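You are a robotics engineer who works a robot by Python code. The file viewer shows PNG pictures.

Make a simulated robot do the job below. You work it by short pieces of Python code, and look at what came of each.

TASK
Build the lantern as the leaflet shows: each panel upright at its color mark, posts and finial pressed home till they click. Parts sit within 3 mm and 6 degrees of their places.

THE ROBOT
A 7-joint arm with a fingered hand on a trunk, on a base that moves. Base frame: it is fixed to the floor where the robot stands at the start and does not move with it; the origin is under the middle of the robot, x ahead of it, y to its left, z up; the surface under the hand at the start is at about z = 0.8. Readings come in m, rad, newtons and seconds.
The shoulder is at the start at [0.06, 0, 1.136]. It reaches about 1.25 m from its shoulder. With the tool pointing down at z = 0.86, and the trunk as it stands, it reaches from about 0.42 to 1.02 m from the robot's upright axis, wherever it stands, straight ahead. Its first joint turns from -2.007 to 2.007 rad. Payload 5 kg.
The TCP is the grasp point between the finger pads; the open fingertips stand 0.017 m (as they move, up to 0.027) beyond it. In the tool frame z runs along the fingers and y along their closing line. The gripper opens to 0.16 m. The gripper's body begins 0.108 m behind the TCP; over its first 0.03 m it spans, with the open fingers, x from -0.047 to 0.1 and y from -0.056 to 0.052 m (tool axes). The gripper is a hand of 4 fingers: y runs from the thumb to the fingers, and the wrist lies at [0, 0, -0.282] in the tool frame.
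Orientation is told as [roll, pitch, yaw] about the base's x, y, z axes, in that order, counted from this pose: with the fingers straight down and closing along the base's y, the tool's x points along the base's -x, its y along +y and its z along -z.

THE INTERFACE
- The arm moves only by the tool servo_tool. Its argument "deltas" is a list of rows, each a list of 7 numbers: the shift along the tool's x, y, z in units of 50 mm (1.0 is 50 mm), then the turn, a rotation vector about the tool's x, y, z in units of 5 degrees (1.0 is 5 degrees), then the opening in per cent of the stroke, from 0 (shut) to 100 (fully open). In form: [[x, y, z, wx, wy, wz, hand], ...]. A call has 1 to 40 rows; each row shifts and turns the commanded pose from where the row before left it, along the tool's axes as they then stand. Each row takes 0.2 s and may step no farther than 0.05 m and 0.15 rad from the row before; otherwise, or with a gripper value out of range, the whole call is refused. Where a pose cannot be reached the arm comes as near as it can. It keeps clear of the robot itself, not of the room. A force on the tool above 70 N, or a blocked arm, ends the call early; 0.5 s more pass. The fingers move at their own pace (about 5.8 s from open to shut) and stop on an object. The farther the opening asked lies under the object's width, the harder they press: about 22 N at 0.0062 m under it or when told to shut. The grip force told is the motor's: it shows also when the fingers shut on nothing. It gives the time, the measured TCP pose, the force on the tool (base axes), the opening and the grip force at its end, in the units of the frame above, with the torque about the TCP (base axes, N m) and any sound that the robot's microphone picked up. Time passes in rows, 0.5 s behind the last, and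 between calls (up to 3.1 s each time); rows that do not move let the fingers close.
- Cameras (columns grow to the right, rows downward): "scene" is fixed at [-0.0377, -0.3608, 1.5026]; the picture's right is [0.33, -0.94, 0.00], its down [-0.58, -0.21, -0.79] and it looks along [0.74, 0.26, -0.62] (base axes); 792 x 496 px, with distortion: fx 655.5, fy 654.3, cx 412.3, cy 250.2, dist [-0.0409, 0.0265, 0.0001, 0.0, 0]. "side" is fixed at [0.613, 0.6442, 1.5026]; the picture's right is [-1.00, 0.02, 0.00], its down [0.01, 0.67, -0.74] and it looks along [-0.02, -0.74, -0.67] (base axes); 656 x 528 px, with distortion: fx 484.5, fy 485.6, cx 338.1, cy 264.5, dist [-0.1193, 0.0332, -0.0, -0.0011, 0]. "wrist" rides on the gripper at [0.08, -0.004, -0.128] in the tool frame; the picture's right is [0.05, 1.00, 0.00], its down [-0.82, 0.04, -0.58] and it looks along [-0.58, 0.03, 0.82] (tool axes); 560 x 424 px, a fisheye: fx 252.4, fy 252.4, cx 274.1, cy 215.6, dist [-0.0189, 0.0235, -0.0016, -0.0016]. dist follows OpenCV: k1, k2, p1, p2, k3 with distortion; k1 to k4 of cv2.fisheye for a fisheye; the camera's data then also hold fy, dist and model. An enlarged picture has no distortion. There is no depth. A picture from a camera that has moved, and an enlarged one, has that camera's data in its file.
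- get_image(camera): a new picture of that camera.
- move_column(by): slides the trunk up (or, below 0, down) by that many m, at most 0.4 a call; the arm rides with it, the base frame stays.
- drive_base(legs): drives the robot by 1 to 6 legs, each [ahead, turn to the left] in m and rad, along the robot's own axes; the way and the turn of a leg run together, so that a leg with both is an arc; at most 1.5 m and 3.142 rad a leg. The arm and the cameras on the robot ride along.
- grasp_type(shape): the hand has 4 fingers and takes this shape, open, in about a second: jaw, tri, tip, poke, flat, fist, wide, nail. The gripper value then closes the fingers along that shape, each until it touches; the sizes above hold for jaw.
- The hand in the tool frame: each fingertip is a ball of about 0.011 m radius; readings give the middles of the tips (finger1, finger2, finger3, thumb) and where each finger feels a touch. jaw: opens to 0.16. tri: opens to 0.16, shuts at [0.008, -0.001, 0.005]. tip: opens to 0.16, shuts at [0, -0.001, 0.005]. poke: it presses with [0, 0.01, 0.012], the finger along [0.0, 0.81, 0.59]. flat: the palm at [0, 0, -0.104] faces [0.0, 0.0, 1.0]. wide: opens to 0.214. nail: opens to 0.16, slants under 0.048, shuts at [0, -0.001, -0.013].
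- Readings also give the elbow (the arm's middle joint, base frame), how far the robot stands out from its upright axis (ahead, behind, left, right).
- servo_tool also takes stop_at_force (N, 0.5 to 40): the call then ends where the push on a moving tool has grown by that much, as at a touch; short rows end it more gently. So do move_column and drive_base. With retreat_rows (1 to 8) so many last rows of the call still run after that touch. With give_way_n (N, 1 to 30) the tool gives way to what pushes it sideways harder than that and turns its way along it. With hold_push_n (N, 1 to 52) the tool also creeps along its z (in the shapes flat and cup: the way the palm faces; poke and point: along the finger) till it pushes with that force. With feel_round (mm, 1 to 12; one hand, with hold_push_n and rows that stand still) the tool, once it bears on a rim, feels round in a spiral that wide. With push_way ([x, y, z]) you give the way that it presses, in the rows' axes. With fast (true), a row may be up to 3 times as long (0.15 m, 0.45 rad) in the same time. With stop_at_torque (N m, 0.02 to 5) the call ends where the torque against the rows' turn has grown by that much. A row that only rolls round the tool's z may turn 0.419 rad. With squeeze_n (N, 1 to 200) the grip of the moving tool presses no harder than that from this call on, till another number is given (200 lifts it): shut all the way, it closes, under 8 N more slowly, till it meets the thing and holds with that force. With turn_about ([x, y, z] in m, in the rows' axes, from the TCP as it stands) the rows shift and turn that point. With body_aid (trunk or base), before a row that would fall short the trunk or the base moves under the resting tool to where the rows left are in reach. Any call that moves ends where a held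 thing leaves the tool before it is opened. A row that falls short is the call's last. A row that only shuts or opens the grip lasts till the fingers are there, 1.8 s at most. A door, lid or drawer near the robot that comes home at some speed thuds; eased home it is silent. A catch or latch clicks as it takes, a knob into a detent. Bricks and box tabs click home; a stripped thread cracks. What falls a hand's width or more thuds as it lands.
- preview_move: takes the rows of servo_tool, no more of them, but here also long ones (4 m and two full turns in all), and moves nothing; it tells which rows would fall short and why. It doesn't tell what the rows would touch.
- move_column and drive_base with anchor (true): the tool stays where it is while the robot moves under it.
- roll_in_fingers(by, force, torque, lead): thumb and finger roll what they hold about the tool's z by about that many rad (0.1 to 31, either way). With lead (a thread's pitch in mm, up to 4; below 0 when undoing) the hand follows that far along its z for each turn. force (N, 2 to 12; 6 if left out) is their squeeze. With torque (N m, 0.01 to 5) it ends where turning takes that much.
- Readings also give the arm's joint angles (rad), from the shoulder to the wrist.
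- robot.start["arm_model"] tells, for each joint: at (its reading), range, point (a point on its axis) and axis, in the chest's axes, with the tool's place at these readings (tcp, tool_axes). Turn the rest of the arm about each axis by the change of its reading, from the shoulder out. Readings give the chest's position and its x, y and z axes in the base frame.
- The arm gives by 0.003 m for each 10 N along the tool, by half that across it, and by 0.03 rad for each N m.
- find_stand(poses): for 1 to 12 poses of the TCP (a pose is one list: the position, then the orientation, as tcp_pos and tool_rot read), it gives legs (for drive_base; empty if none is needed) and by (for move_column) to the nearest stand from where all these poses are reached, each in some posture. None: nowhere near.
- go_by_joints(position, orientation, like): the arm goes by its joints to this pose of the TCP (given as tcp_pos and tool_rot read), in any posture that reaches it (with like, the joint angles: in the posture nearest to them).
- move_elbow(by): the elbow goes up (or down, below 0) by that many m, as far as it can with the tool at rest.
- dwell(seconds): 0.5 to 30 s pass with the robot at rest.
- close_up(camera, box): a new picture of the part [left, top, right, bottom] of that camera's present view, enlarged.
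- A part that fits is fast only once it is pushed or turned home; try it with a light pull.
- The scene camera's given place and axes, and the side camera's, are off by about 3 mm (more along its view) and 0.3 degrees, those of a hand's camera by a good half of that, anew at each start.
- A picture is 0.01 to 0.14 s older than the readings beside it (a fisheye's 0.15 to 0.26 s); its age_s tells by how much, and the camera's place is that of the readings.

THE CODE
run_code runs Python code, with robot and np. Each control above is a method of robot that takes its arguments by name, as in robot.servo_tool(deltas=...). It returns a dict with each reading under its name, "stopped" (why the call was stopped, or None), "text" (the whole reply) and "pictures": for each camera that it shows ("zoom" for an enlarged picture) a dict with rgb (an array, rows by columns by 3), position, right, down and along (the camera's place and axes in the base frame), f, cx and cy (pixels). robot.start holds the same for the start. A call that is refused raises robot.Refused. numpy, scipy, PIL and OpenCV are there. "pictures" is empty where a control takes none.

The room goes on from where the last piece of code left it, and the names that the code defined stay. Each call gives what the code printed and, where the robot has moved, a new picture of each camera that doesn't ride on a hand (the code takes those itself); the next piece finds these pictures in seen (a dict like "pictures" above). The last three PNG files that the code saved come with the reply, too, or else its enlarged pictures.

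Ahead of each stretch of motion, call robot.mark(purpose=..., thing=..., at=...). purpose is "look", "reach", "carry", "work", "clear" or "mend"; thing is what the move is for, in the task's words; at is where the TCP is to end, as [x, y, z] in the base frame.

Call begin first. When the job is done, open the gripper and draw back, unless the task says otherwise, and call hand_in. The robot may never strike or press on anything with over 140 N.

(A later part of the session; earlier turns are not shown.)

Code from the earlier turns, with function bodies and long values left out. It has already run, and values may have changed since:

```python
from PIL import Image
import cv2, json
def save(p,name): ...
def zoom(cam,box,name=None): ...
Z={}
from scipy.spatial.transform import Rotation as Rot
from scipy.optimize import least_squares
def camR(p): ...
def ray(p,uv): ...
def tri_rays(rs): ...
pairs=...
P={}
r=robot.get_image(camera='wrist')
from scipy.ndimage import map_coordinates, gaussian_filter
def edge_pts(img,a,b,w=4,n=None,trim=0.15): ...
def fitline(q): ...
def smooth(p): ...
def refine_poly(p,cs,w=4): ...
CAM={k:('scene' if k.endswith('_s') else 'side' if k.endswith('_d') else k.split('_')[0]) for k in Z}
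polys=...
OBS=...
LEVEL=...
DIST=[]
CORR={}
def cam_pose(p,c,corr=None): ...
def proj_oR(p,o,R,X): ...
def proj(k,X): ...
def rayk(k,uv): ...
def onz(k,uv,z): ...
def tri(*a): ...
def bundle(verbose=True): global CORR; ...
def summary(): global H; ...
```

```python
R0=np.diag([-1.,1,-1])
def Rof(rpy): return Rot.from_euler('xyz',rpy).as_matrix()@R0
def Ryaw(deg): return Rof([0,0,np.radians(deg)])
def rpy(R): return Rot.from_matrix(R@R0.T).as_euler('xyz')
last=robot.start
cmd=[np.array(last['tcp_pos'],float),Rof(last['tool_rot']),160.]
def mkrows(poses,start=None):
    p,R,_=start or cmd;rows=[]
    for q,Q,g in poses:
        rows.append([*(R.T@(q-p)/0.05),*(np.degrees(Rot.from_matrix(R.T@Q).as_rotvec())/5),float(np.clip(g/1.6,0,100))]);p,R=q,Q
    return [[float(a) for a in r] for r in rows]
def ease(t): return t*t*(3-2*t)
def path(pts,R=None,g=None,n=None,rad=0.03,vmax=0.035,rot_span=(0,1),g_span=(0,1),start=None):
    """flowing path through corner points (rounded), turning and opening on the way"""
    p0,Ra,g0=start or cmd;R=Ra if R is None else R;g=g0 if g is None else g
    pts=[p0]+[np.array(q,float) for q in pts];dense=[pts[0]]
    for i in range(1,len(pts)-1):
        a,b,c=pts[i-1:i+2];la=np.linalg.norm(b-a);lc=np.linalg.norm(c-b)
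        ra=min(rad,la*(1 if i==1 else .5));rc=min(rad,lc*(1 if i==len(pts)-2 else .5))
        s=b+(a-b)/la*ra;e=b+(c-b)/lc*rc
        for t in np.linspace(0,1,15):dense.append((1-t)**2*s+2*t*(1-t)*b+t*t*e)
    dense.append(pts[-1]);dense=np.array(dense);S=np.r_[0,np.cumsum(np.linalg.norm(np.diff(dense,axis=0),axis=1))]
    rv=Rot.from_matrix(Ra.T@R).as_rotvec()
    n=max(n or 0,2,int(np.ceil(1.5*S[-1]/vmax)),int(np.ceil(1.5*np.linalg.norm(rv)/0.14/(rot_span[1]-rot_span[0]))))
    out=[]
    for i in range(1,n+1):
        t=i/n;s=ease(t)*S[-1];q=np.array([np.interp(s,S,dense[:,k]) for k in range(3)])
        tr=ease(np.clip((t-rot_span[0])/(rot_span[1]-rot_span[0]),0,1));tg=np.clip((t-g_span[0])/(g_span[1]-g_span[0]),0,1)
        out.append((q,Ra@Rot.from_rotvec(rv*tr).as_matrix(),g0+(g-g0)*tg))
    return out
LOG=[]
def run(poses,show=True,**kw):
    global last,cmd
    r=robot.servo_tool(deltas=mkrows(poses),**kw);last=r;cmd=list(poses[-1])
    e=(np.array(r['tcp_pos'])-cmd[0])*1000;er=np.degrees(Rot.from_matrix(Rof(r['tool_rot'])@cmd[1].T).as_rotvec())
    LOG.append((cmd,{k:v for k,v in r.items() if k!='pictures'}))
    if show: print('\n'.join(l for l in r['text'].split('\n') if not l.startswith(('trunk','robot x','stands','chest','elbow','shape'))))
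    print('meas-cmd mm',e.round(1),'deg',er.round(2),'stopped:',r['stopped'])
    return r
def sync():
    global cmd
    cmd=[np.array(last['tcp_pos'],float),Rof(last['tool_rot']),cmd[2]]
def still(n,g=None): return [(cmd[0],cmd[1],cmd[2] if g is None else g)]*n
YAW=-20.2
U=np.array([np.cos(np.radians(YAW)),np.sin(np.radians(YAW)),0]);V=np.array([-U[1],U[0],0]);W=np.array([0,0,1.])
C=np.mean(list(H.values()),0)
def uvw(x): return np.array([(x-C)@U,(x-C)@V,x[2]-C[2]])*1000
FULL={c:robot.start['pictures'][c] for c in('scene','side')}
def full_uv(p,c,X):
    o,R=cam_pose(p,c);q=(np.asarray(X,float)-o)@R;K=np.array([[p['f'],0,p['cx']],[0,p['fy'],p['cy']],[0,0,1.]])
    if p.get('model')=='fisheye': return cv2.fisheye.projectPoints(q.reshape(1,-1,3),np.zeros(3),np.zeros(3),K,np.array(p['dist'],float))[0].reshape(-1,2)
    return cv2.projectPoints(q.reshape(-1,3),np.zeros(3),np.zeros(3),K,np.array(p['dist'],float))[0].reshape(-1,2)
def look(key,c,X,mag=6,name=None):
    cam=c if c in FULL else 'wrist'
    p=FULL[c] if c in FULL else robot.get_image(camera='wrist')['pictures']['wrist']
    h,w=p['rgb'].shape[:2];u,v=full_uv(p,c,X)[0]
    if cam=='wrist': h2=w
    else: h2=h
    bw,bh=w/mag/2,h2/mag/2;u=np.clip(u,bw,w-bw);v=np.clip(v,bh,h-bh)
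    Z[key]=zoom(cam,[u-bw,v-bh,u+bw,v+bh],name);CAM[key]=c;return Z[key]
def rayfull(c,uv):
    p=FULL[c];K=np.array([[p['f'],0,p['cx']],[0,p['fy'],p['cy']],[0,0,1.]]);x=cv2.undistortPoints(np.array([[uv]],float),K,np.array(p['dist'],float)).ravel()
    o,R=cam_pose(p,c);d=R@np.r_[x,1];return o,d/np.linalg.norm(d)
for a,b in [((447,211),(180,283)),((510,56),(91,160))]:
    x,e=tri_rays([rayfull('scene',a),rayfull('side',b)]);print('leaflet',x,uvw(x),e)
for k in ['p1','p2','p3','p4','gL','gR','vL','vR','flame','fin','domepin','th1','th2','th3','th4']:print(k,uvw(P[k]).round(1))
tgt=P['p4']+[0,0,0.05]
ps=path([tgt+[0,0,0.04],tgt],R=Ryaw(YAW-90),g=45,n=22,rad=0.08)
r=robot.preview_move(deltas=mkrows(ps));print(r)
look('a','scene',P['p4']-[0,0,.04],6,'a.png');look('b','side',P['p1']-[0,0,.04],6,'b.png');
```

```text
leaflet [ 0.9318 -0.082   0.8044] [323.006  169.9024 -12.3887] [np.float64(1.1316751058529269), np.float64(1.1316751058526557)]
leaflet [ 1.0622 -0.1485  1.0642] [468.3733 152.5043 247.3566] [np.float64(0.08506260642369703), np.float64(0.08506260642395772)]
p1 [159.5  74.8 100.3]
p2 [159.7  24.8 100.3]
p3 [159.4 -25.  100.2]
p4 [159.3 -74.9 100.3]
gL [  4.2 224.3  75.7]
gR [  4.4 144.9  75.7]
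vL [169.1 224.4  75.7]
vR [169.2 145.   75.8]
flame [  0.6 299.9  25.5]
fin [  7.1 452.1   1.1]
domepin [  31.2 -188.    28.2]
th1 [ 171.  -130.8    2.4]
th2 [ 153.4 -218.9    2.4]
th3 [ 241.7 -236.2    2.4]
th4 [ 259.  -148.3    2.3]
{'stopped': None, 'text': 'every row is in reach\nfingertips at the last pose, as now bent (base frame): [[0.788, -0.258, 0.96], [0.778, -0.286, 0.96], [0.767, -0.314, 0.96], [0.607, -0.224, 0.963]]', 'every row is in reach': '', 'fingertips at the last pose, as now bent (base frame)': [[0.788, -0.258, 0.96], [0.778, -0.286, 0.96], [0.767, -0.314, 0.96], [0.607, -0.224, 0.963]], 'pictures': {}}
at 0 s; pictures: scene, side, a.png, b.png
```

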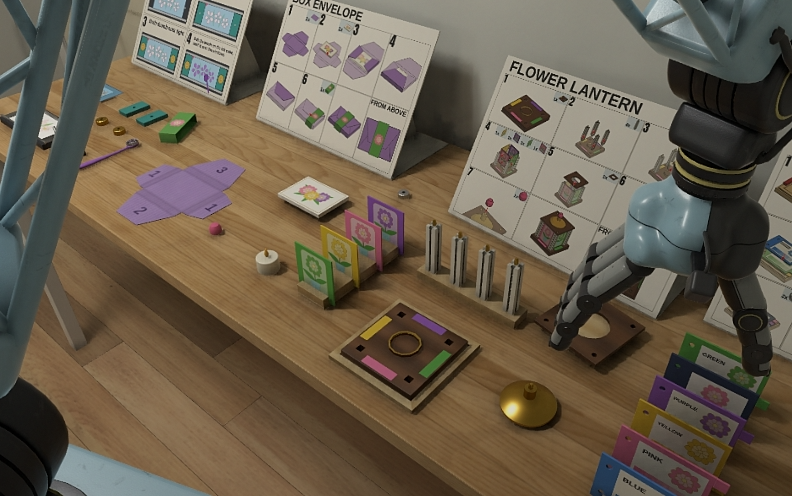

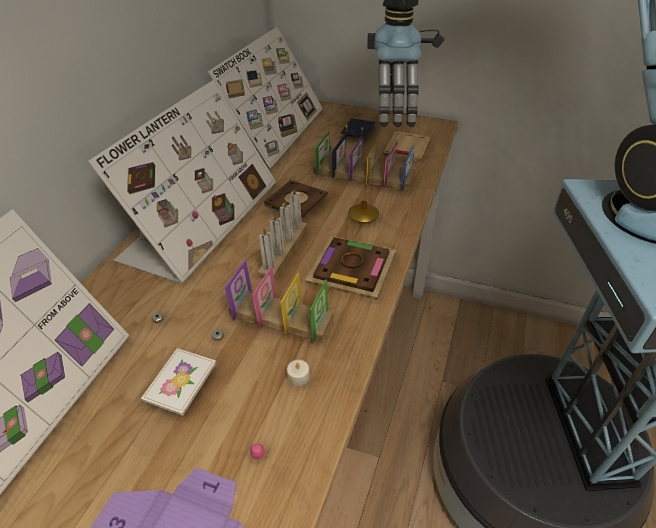

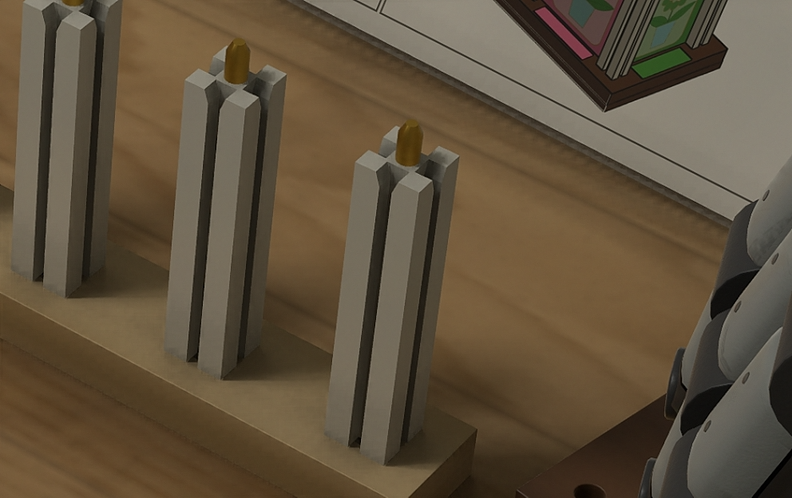

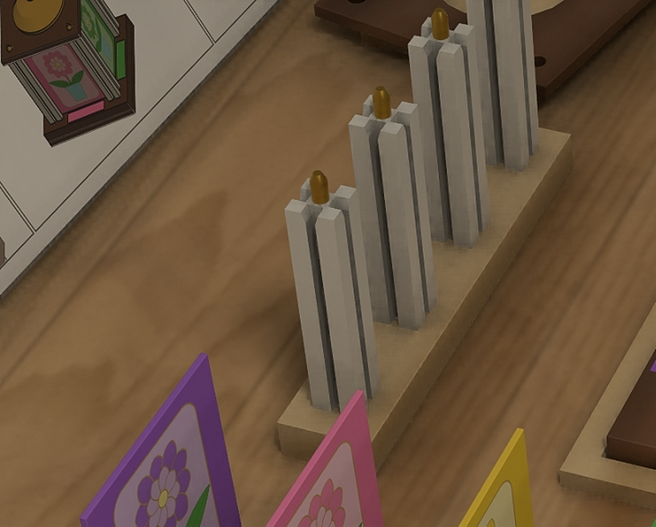

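```python
Z['p4_s']=Z['a'];CAM['p4_s']='scene';Z['p1_d']=Z['b'];CAM['p1_d']='side'
robot.mark(purpose='reach',thing='first post',at=[float(a) for a in P['p4']-[0,0,0.025]])
r=robot.grasp_type(shape='tip');print(r['text'])
r=run(ps)
r=robot.get_image(camera='wrist'); save(r['pictures']['wrist'],'c.png')
```

```text
time_s: 0.9
tcp_pos: [0.4646, -0.4377, 1.0403]
tool_rot: [-0.001, 0.0, -0.002]
contact_force: [-0.2, 0.6, -0.2]
wrist_torque: [0.01, -0.02, 0.01]
grip_width: 0.1603
grasp_force: 0.0
shape: tip
fingertips: [[0.0299, 0.1237, -0.0138], [-0.0001, 0.0904, 0.0069], [-0.0298, 0.124, -0.0137], [-0.0001, -0.093, 0.0035]]
joint angles: [1.237, 0.401, 0.504, 1.913, -0.246, 0.887, -2.18]
elbow: [0.1543, -0.2096, 1.5819]
trunk travel left (down, up): [-0.491, 0.499]
robot x, y, heading: [0.0025, -0.0022, 0.002]
stands out: [0.532, 0.31, 0.35, 0.547]
chest position: [0.0006, 0.0007, 1.1344]
chest axes: [[1.0, 0.0, 0.0], [0.0, 1.0, 0.0001], [0.0, -0.0001, 1.0]]
time_s: 5.8
tcp_pos: [0.6922, -0.2551, 0.966]
tool_rot: [-0.004, 0.0, -1.922]
contact_force: [-0.2, -0.3, 0.5]
wrist_torque: [0.0, -0.03, -0.03]
grip_width: 0.0453
grasp_force: 0.2
fingertips: [[0.0299, 0.1244, -0.0155], [0.0001, 0.0317, 0.0063], [-0.0296, 0.1245, -0.015], [-0.0002, -0.0373, 0.0048]]
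joint angles: [0.442, 0.592, 0.08, 1.717, -0.061, 0.838, 0.016]
joints allow a turn about the tool's z of: [3.84, -3.84]
meas-cmd mm [-1.4  0.1 -1.1] deg [0.08 0.22 0.08] stopped: None
at 6 s; pictures: scene, side, c.png
```

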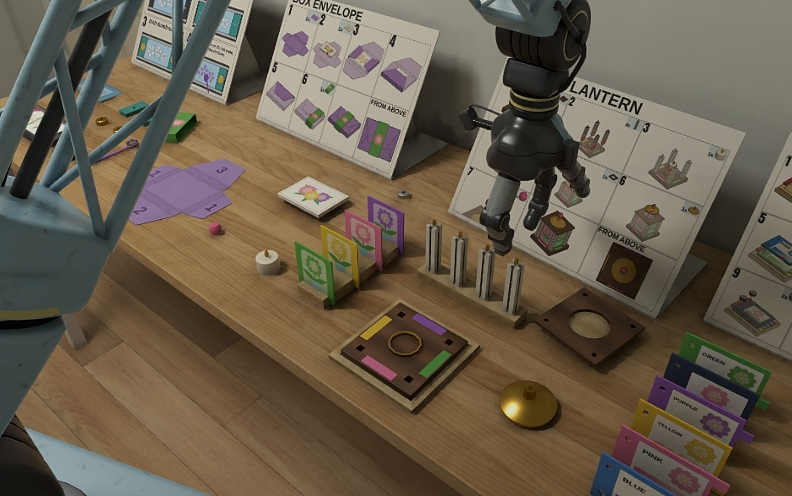

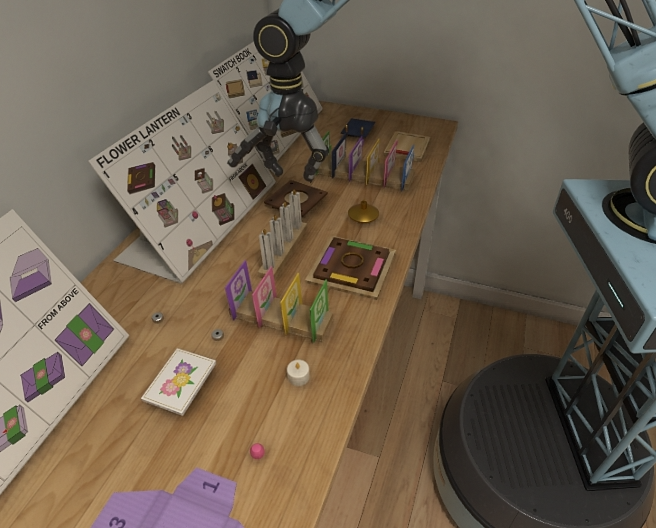

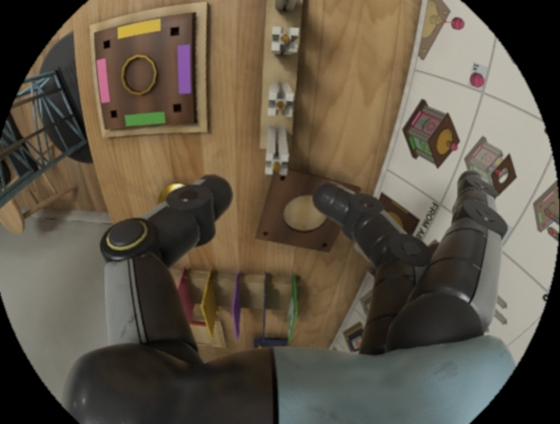

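```python
look('w1_base','w1',C,3.8,'a.png');look('w1_posts','w1',(P['p3']),3,'b.png');look('w1_top','w1',(P['th1']+P['th3'])/2,4,'c.png')
for k in ['w1_base','w1_posts','w1_top']: print({a:b for a,b in Z[k].items() if a!='rgb'})
for k in polys: print(k,proj('w1_base',[P[k+str(i)] for i in range(4)]).round(0).tolist())
for k in ['p2','p3','p4']: print(k,proj('w1_posts',P[k]))
for k in ['th1','th2','th3','th4']: print(k,proj('w1_top',P[k]))
```

```text
{'position': array([ 0.7173, -0.1781,  1.0957]), 'right': array([ 0.9558, -0.2939, -0.0037]), 'down': array([-0.2376, -0.7802,  0.5787]), 'along': array([-0.173 , -0.5522, -0.8155]), 'f': 296.9, 'cx': 636.6, 'cy': 636.6, 'age_s': 0.177}
{'position': array([ 0.7173, -0.1781,  1.0957]), 'right': array([ 0.9558, -0.2939, -0.0037]), 'down': array([-0.2376, -0.7802,  0.5787]), 'along': array([-0.173 , -0.5522, -0.8155]), 'f': 521.5, 'cx': 266.6, 'cy': 600.6, 'age_s': 0.177}
{'position': array([ 0.7173, -0.1781,  1.0957]), 'right': array([ 0.9558, -0.2939, -0.0037]), 'down': array([-0.2376, -0.7802,  0.5787]), 'along': array([-0.173 , -0.5522, -0.8155]), 'f': 925.5, 'cx': 152.0, 'cy': 291.4, 'age_s': 0.177}
Y [[443.0, 303.0], [450.0, 333.0], [364.0, 327.0], [353.0, 296.0]]
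V [[508.0, 377.0], [522.0, 468.0], [504.0, 467.0], [488.0, 376.0]]
G [[488.0, 511.0], [424.0, 507.0], [418.0, 489.0], [485.0, 492.0]]
K [[365.0, 458.0], [327.0, 365.0], [348.0, 366.0], [383.0, 459.0]]
HYP [[483.0, 332.0], [487.0, 354.0], [472.0, 353.0], [468.0, 331.0]]
HPG [[509.0, 483.0], [512.0, 496.0], [499.0, 495.0], [497.0, 482.0]]
HGK [[400.0, 476.0], [405.0, 490.0], [393.0, 489.0], [387.0, 475.0]]
HKY [[345.0, 322.0], [353.0, 344.0], [337.0, 343.0], [328.0, 321.0]]
p2 [288.9725 136.7151]
p3 [275.5211 349.1244]
p4 [266.3514 497.808 ]
th1 [178.7838 144.5521]
th2 [116.6486 350.9387]
th3 [337.8064 394.7767]
th4 [432.0388 203.9093]
at 6 s; pictures: a.png, b.png, c.png
```

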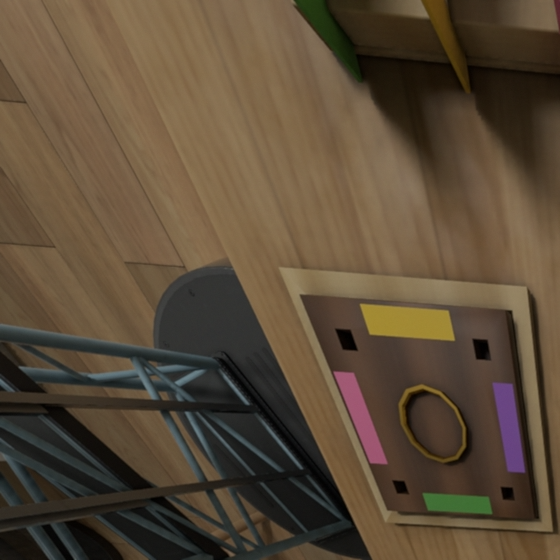

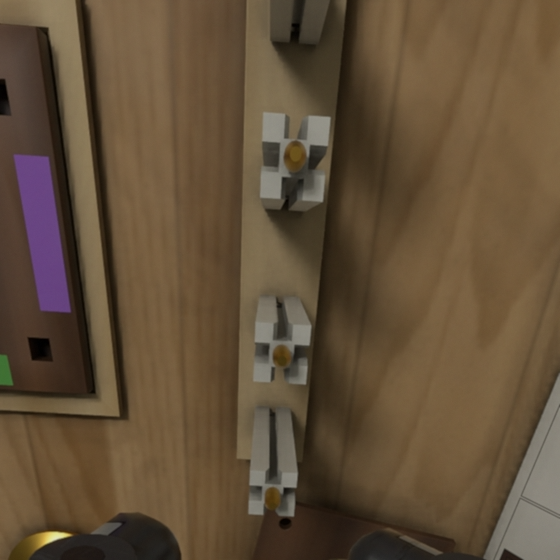

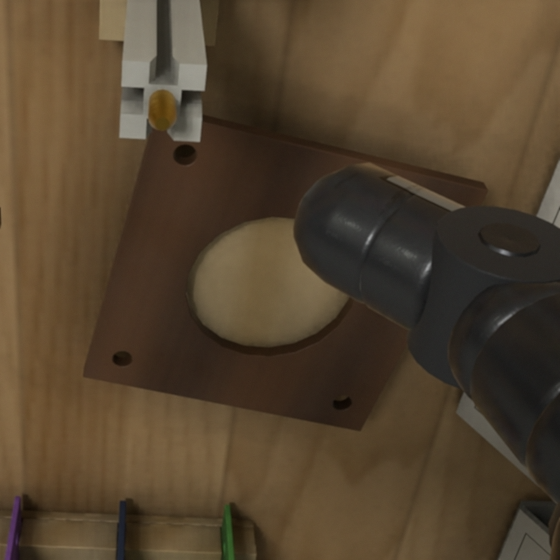

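```python
wp={'Y':[(449,310),(455,341),(370,335),(359,303)],'V':[(513,384),(526,473),(508,472),(493,382)],'G':[(492,516),(428,511),(423,493),(489,497)],'K':[(369,464),(332,371),(353,373),(387,465)]}
for k,a in wp.items():
    ra=refine_poly(Z['w1_base'],a);print(k,np.abs(ra-a).max().round(1))
    for i in range(4): OBS.append((k+str(i),'w1_base',ra[i],0.4))
for k,uv in [('th1',(184.5,154)),('th2',(122,358.5)),('th3',(342,402.5)),('tc2',(84,376.5)),('tc3',(361,430.5))]: OBS.append((k,'w1_top',np.array(uv,float),1.0))
for k,uv in [('p2',(295,153)),('p3',(282,360)),('p4',(272,504))]: OBS.append((k,'w1_posts',np.array(uv,float),3.0))
bundle();summary()
C=np.mean(list(H.values()),0)
for k in ['p2','p3','p4']: print(k,proj('w1_posts',P[k]))
from PIL import ImageDraw
def overlay(k,name,lines=(),pts=(),crop=None,s=2,col=(0,255,255)):
    im=Image.fromarray(np.asarray(Z[k]['rgb']).astype(np.uint8));x0=y0=0
    if crop is not None:
        crop=[int(c) for c in crop];x0,y0=crop[:2];im=im.crop(crop)
    im=im.resize((im.width*s,im.height*s),Image.BICUBIC);d=ImageDraw.Draw(im)
    T=lambda X:[tuple(q) for q in (np.atleast_2d(proj(k,X))-[x0,y0]+0.5)*s-0.5]
    for L in lines: d.line(T(np.array(L)),fill=col,width=1)
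    for X in pts:
        u,v=T(X)[0];d.line([(u-4,v),(u+4,v)],fill=(255,0,0));d.line([(u,v-4),(u,v+4)],fill=(255,0,0))
    if name: im.save(name)
    return im
def ball(k,X,r):
    o,_=cam_pose(Z[k],CAM[k]);d=(X-o)/np.linalg.norm(X-o);a=np.cross(d,[0,0.1,1]);a/=np.linalg.norm(a);b=np.cross(d,a)
    return [X+r*(np.cos(t)*a+np.sin(t)*b) for t in np.linspace(0,2*np.pi,40)]
def tips(r=None):
    r=r or last;return np.array(r['tcp_pos'])+np.array(r['fingertips'])@Rof(r['tool_rot']).T
T=tips()
for c,n in [('scene','a.png'),('side','b.png')]:
    look('t_'+c,c,np.array(last['tcp_pos'])-[0,0,.02]);overlay('t_'+c,n,[ball('t_'+c,T[i],.011) for i in(1,3)],[P['p4']],s=1)
look('w1_t','w1',np.array(last['tcp_pos']),2.5);overlay('w1_t','c.png',[ball('w1_t',T[i],.011) for i in(1,3)],[P['p4']],s=2)
```

```text
Y 0.9
V 1.1
G 4.7
K 1.3
scene [ 0.72  3.13 -4.36] [ 0.054 -0.206  0.055]
side [-1.3  -4.38 -0.24] [ 0.238 -0.119  0.11 ]
mount [-0.78 -0.45  0.6 ] [ 0.026 -0.053  0.066]
w0 [ 0.    0.07 -0.01] [-0.003  0.01   0.003]
w1 [-0.04 -0.09  0.03] [ 0.007 -0.019  0.007]
base_s rms 0.38; base_d rms 0.32; posts_s rms 0.25; posts_d rms 0.4; pan_s rms 0.7; pan_d rms 0.6; fin_s rms 0.07; fin_d rms 0.1; dome_s rms 0.72; dome_d rms 0.61; top_s rms 0.62; top_d rms 0.49; w0_top rms 0.67; w0_dome rms 0.61; w1_base rms 1.24; w1_top rms 0.45; w1_posts rms 1.07; 
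sd of Y0 mm [0.7508 1.1343 2.01  ]
YP [ 0.6273 -0.1054  0.8172] 0.0899 -110.27 hole 0.0105
PG [ 0.5962 -0.1897  0.8172] 0.0898 159.8 hole 0.0105
GK [ 0.5119 -0.1587  0.8172] 0.0899 69.75 hole 0.0105
KY [ 0.543  -0.0744  0.8172] 0.0899 -20.22 hole 0.0105
cYP [ 0.6524 -0.0941  0.8167]
cPG [ 0.6077 -0.2153  0.8167]
cGK [ 0.4865 -0.1708  0.8162]
cKY [ 0.5307 -0.0492  0.8172]
p1 [ 0.7451 -0.1171  0.9175]
p2 [ 0.7279 -0.1641  0.9175]
p3 [ 0.7106 -0.2107  0.9175]
p4 [ 0.6932 -0.2575  0.9175]
gL [0.6511 0.0771 0.8929]
gR [0.6239 0.0025 0.8929]
yL [0.7026 0.0579 0.8929]
yR [ 0.6754 -0.0166  0.8929]
kL [0.7541 0.039  0.8929]
kR [ 0.7268 -0.0356  0.893 ]
vL [0.8058 0.02   0.8929]
vR [ 0.7785 -0.0545  0.893 ]
flame [0.6739 0.1493 0.8428]
fin [0.7325 0.2899 0.8183]
domepin [ 0.5338 -0.3194  0.8455]
th1 [ 0.6846 -0.3141  0.8197]
th2 [ 0.6377 -0.3907  0.8197]
th3 [ 0.7144 -0.4375  0.8197]
tc2 [ 0.6201 -0.3949  0.8196]
tc3 [ 0.7185 -0.4551  0.8196]
p2 [295.7549 153.0571]
p3 [281.7247 360.6625]
p4 [271.9122 506.3971]
at 6 s; pictures: a.png, b.png, c.png
```

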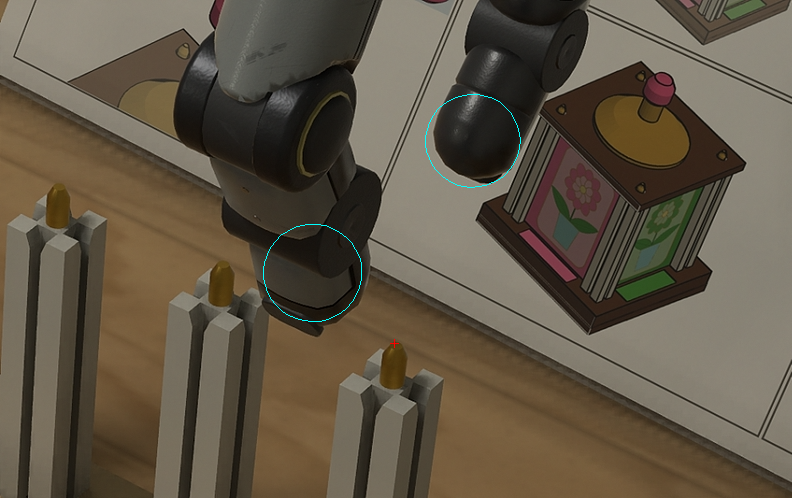

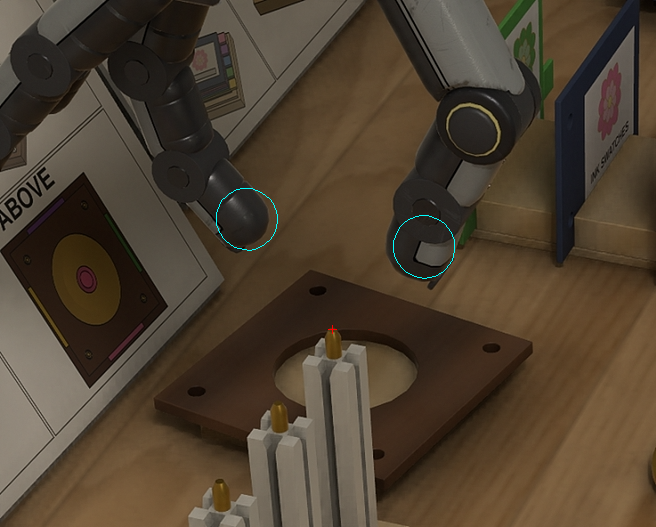

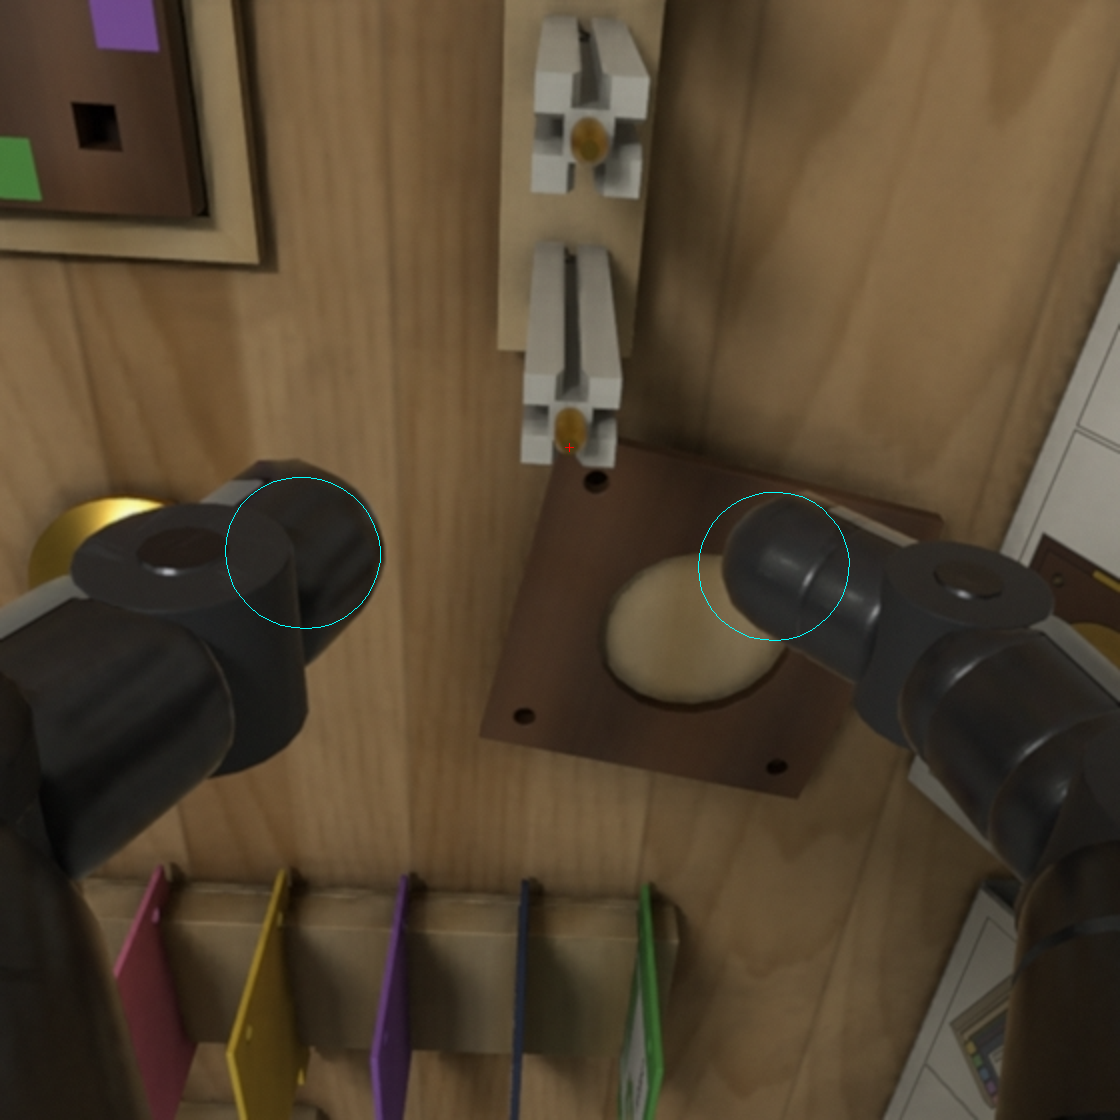

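```python
def refine_mark(p,cs,w=5):
    img=smooth(p);cs=np.array(cs,float);c=cs.mean(0).round().astype(int);col=img[c[1]-2:c[1]+3,c[0]-2:c[0]+3].mean((0,1))
    for it in range(2):
        ls=[]
        for i in range(4):
            a,b=cs[i],cs[(i+1)%4];t=(b-a)/np.linalg.norm(b-a);n=np.array([-t[1],t[0]])
            if n@((a+b)/2-cs.mean(0))<0:n=-n
            ss=np.arange(-w,w+.01,.25);pts=[]
            for f in np.linspace(.15,.85,25):
                q=a+f*(b-a)+ss[:,None]*n
                v=np.stack([map_coordinates(img[...,k],[q[:,1],q[:,0]],order=1,mode='nearest') for k in range(3)],1)
                g=np.linalg.norm(np.gradient(v,axis=0),axis=1);g=gaussian_filter(g,1.5)
                j=next((j for j in range(1,len(g)-1) if g[j]>=g[j-1] and g[j]>=g[j+1] and g[j]>.35*g.max()),g.argmax())
                m=np.abs(ss-ss[j])<=1.0;gg=np.clip(g[m]-.5*g[j],0,None)
                pts.append(a+f*(b-a)+n*(ss[m]*gg).sum()/gg.sum())
            ls.append(fitline(np.array(pts)))
        cs=np.array([(lambda x:x[:2]/x[2])(np.cross(ls[i-1],ls[i])) for i in range(4)])
    return cs
def setobs(n,k,uv,s):
    global OBS
    OBS=[o for o in OBS if not(o[0]==n and o[1]==k)]+[(n,k,np.array(uv,float),s)]
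for k in 'YVGK':
    for pk,a in [('base_s',polys[k][0]),('base_d',polys[k][1]),('w1_base',wp[k])]:
        ra=refine_mark(Z[pk],a);print(k,pk,np.abs(ra-a).max().round(1),end='; ')
        for i in range(4): setobs(k+str(i),pk,ra[i],0.35)
DIST=[('p1','p4',.150,.0003),('gL','vL',.165,.0003),('gR','vR',.165,.0003)]+[('H'+a+str(i),'H'+b+str(i),.09,.0003) for a,b in [('YP','PG'),('PG','GK'),('GK','KY'),('KY','YP')] for i in range(4)]
bundle();summary();C=np.mean(list(H.values()),0)
def post_lines(b,R=None,h=0.089,w=0.009,pin=0.0115,ten=0.01):
    R=np.stack([U,V,W],1) if R is None else R
    sq=lambda w,z:[b+R@np.array([x*w,y*w,z]) for x,y in[(1,1),(1,-1),(-1,-1),(-1,1),(1,1)]]
    L=[sq(w,0),sq(w,h),[b+R@[0,0,h],b+R@[0,0,h+pin]]]+[[a,c] for a,c in zip(sq(w,0)[:4],sq(w,h)[:4])]
    if ten: L.append(sq(.005,-ten))
    return L
b4=P['p4']-[0,0,0.101];b1=P['p1']-[0,0,0.101]
overlay('p4_s','a.png',post_lines(b4,ten=0),crop=[280,100,520,490],s=3);overlay('p1_d','b.png',post_lines(b1,ten=0),crop=[240,150,440,450],s=3)
```

```text
Y base_s 3.9; Y base_d 2.6; Y w1_base 0.9; V base_s 1.5; V base_d 1.2; V w1_base 1.2; G base_s 1.0; G base_d 1.3; G w1_base 2.1; K base_s 1.8; K base_d 1.4; K w1_base 1.3; scene [-1.15  3.22 -4.75] [ 0.041 -0.124 -0.032]
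side [-0.96 -3.12 -1.58] [ 0.282 -0.126  0.06 ]
mount [-0.73 -0.38  0.42] [ 0.047 -0.04   0.028]
w0 [-0.03  0.09 -0.07] [-0.012 -0.001  0.003]
w1 [-0.01 -0.12  0.08] [ 0.019 -0.005  0.001]
base_s rms 0.29; base_d rms 0.29; posts_s rms 0.23; posts_d rms 0.41; pan_s rms 0.71; pan_d rms 0.6; fin_s rms 0.2; fin_d rms 0.24; dome_s rms 0.57; dome_d rms 0.48; top_s rms 0.58; top_d rms 0.56; w0_top rms 0.68; w0_dome rms 0.52; w1_top rms 0.46; w1_posts rms 0.88; w1_base rms 0.16; 
sd of Y0 mm [0.7401 0.6583 1.7856]
YP [ 0.6271 -0.1051  0.8168] 0.09 -110.23 hole 0.0105
PG [ 0.596  -0.1895  0.8168] 0.09 159.83 hole 0.0105
GK [ 0.5115 -0.1585  0.8168] 0.09 69.77 hole 0.0105
KY [ 0.5427 -0.0741  0.8168] 0.09 -20.17 hole 0.0105
cYP [ 0.6522 -0.0938  0.8163]
cPG [ 0.6076 -0.2151  0.8164]
cGK [ 0.4861 -0.1706  0.816 ]
cKY [ 0.5303 -0.0489  0.8167]
p1 [ 0.7451 -0.1165  0.9172]
p2 [ 0.728  -0.1637  0.9172]
p3 [ 0.7106 -0.2104  0.9172]
p4 [ 0.6932 -0.2572  0.9173]
gL [0.6509 0.0776 0.8923]
gR [0.6237 0.0029 0.8923]
yL [0.7025 0.0584 0.8923]
yR [ 0.6753 -0.0162  0.8924]
kL [0.754  0.0396 0.8923]
kR [ 0.7268 -0.0352  0.8924]
vL [0.8058 0.0206 0.8923]
vR [ 0.7785 -0.054   0.8924]
flame [0.6737 0.1497 0.8419]
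fin [0.7324 0.2904 0.8171]
domepin [ 0.5336 -0.3192  0.8453]
th1 [ 0.6847 -0.3139  0.8195]
th2 [ 0.6378 -0.3906  0.8195]
th3 [ 0.7146 -0.4375  0.8195]
tc2 [ 0.6202 -0.3949  0.8194]
tc3 [ 0.7188 -0.4551  0.8194]
at 6 s; pictures: a.png, b.png
```

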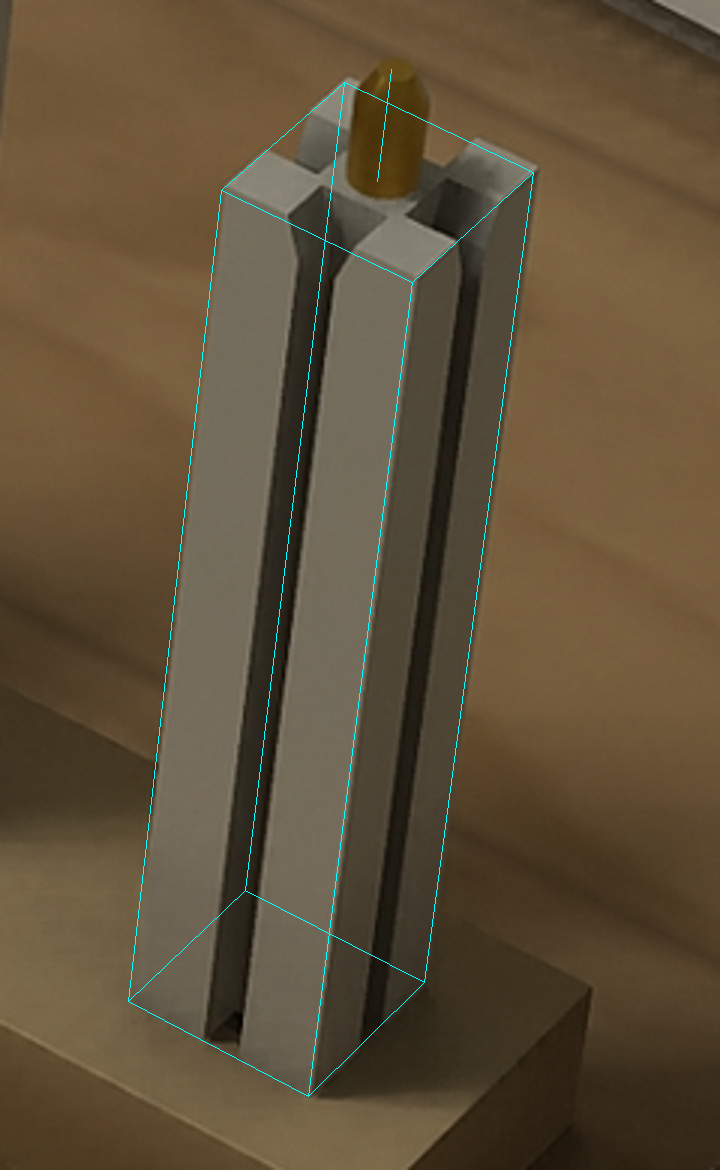

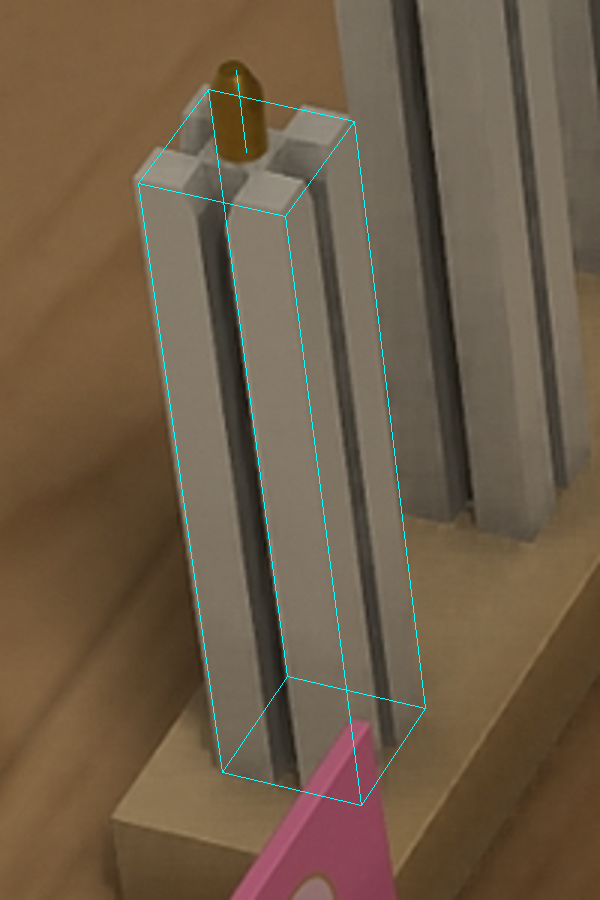

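```python
POST={i:C+0.160*U+v*V for i,v in [(1,.075),(2,.025),(3,-.025),(4,-.075)]}
RA=Ryaw(YAW-90)
def at_z(x,z): return np.array([x[0],x[1],z])
g4=at_z(POST[4]+0.001*U,0.890)
r=run(path([at_z(g4,0.94),g4],g=30,n=7)+[(g4,RA,30)]*2)
def wristpose():
    p=robot.get_image(camera='wrist')['pictures']['wrist'];R=Rof(last['tool_rot'])
    print('cam in tool',R.T@(p['position']-np.array(last['tcp_pos'])),R.T@p['along']);return p
wristpose()
T=tips();print(uvw(T[1]),uvw(T[3]))
for c,n in [('scene','a.png'),('side','b.png')]:
    look('t_'+c,c,np.array(last['tcp_pos'])-[0,0,.02]);overlay('t_'+c,n,[ball('t_'+c,T[i],rr) for i,rr in((1,.011),(3,.013))],[P['p4']],s=1)
look('w2_t','w2',np.array(last['tcp_pos']),3);overlay('w2_t','c.png',[ball('w2_t',T[i],rr) for i,rr in((1,.011),(3,.013))]+post_lines(at_z(POST[4],.8163),ten=0),[],s=2)
```

```text
time_s: 8.1
tcp_pos: [0.6952, -0.2586, 0.8907]
tool_rot: [-0.004, 0.0, -1.92]
contact_force: [-0.9, 0.5, 0.2]
mean force: [0.36, 0.16, -0.05]
wrist_torque: [-0.05, 0.01, -0.01]
grip_width: 0.0301
grasp_force: 0.1
fingertips: [[0.0304, 0.1248, -0.0151], [-0.0001, 0.025, 0.0058], [-0.0299, 0.1173, -0.0081], [0.0004, -0.0278, 0.0043]]
joint angles: [0.45, 0.695, 0.087, 1.737, -0.087, 0.717, 0.031]
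joints allow a turn about the tool's z of: [3.84, -3.84]
meas-cmd mm [ 0.7 -0.8  0.7] deg [0.08 0.22 0.19] stopped: None
cam in tool [ 0.0815 -0.0047 -0.1285] [-0.5772  0.031   0.8159]
[186.8855 -75.5542  67.9544] [134.0906 -75.2312  69.6656]
at 8 s; pictures: scene, side, a.png, b.png, c.png
```

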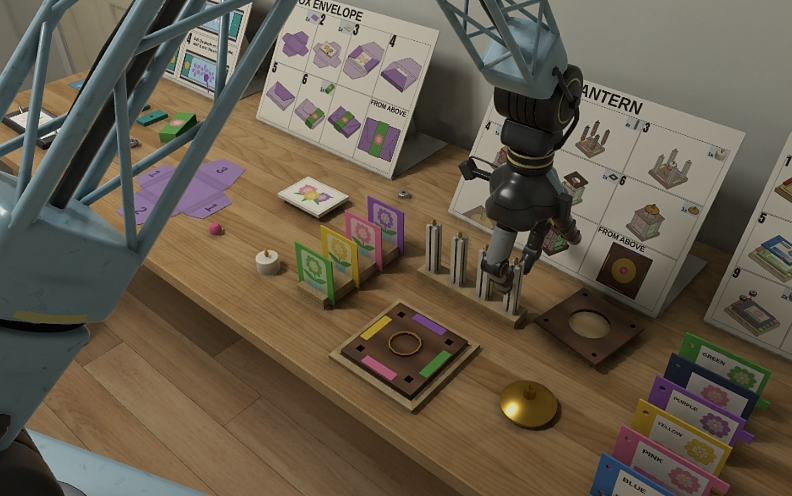

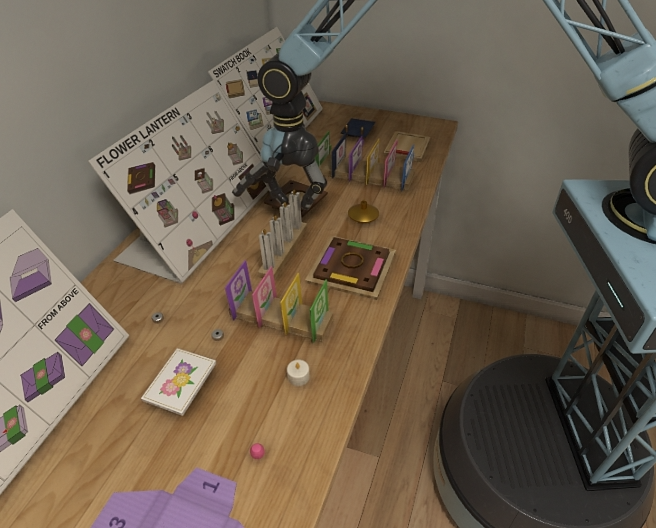

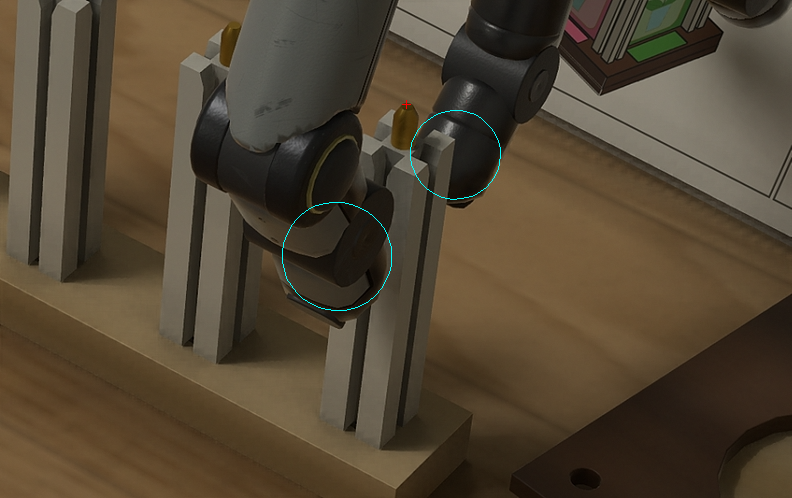

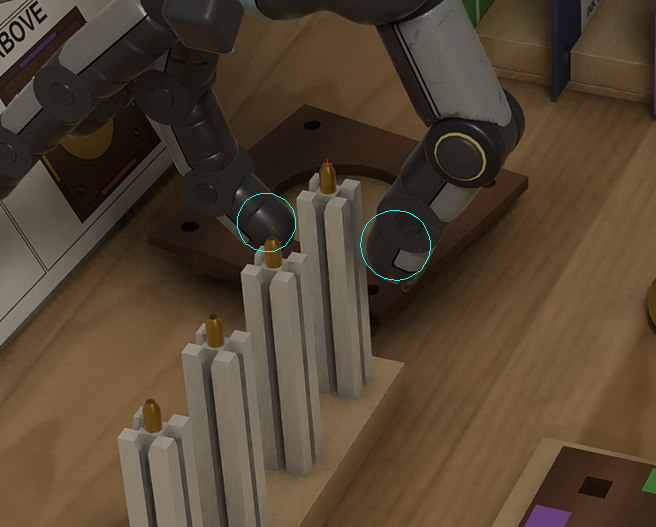

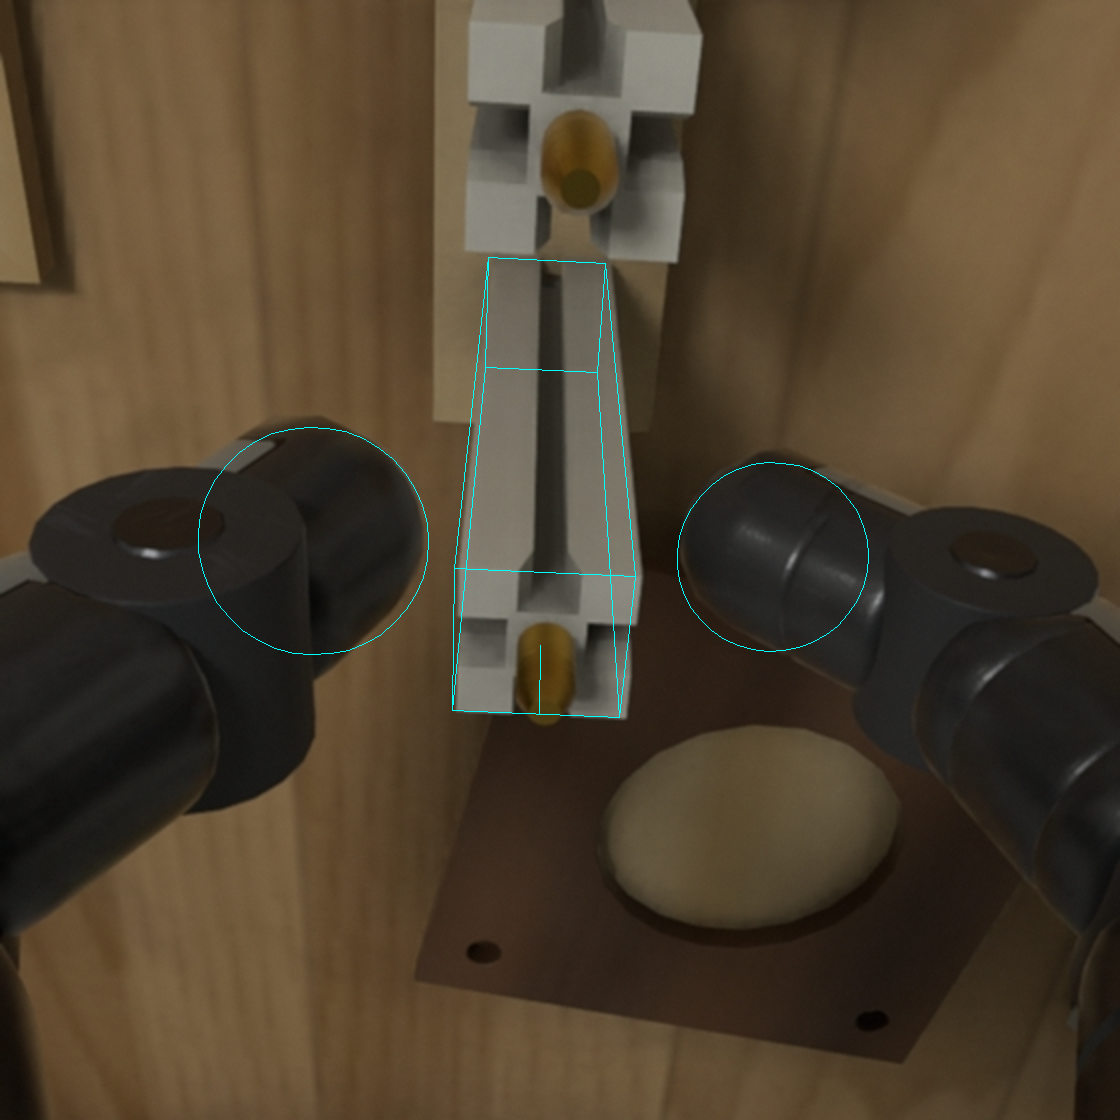

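```python
r=run(still(3,0))
T=tips();print(uvw(T[1]),uvw(T[3]))
def trio(X,lines=(),wk='wx',wm=3,s=1):
    for c,n in [('scene','a.png'),('side','b.png')]:
        look('t_'+c,c,X);overlay('t_'+c,n,lines,s=s)
    look('t_w',wk,X,wm);overlay('t_w','c.png',lines,s=2)
trio(np.array(last['tcp_pos'])-[0,0,.02],post_lines(at_z(POST[4],.8163),ten=0))
```

```text
time_s: 10.0
tcp_pos: [0.6953, -0.2587, 0.8907]
tool_rot: [-0.003, 0.0, -1.92]
contact_force: [-0.3, 0.0, 0.0]
mean force: [0.22, -0.1, 0.16]
wrist_torque: [-0.02, -0.06, -0.05]
grip_width: 0.0151
grasp_force: 21.7
fingertips: [[0.0301, 0.1047, -0.0003], [0.0005, 0.0151, 0.0054], [-0.0309, 0.1079, -0.0011], [-0.0004, -0.0175, 0.0025]]
touch: [-, [0.0001, 0.0094, 0.0052], -, [-0.0006, -0.0094, 0.004]]
joint angles: [0.45, 0.693, 0.087, 1.737, -0.087, 0.717, 0.031]
joints allow a turn about the tool's z of: [3.84, -3.84]
meas-cmd mm [ 0.8 -0.9  0.7] deg [0.06 0.16 0.19] stopped: None
[177.1191 -75.0467  68.4091] [144.5311 -76.0559  71.4069]
at 10 s; pictures: scene, side, a.png, b.png, c.png
```

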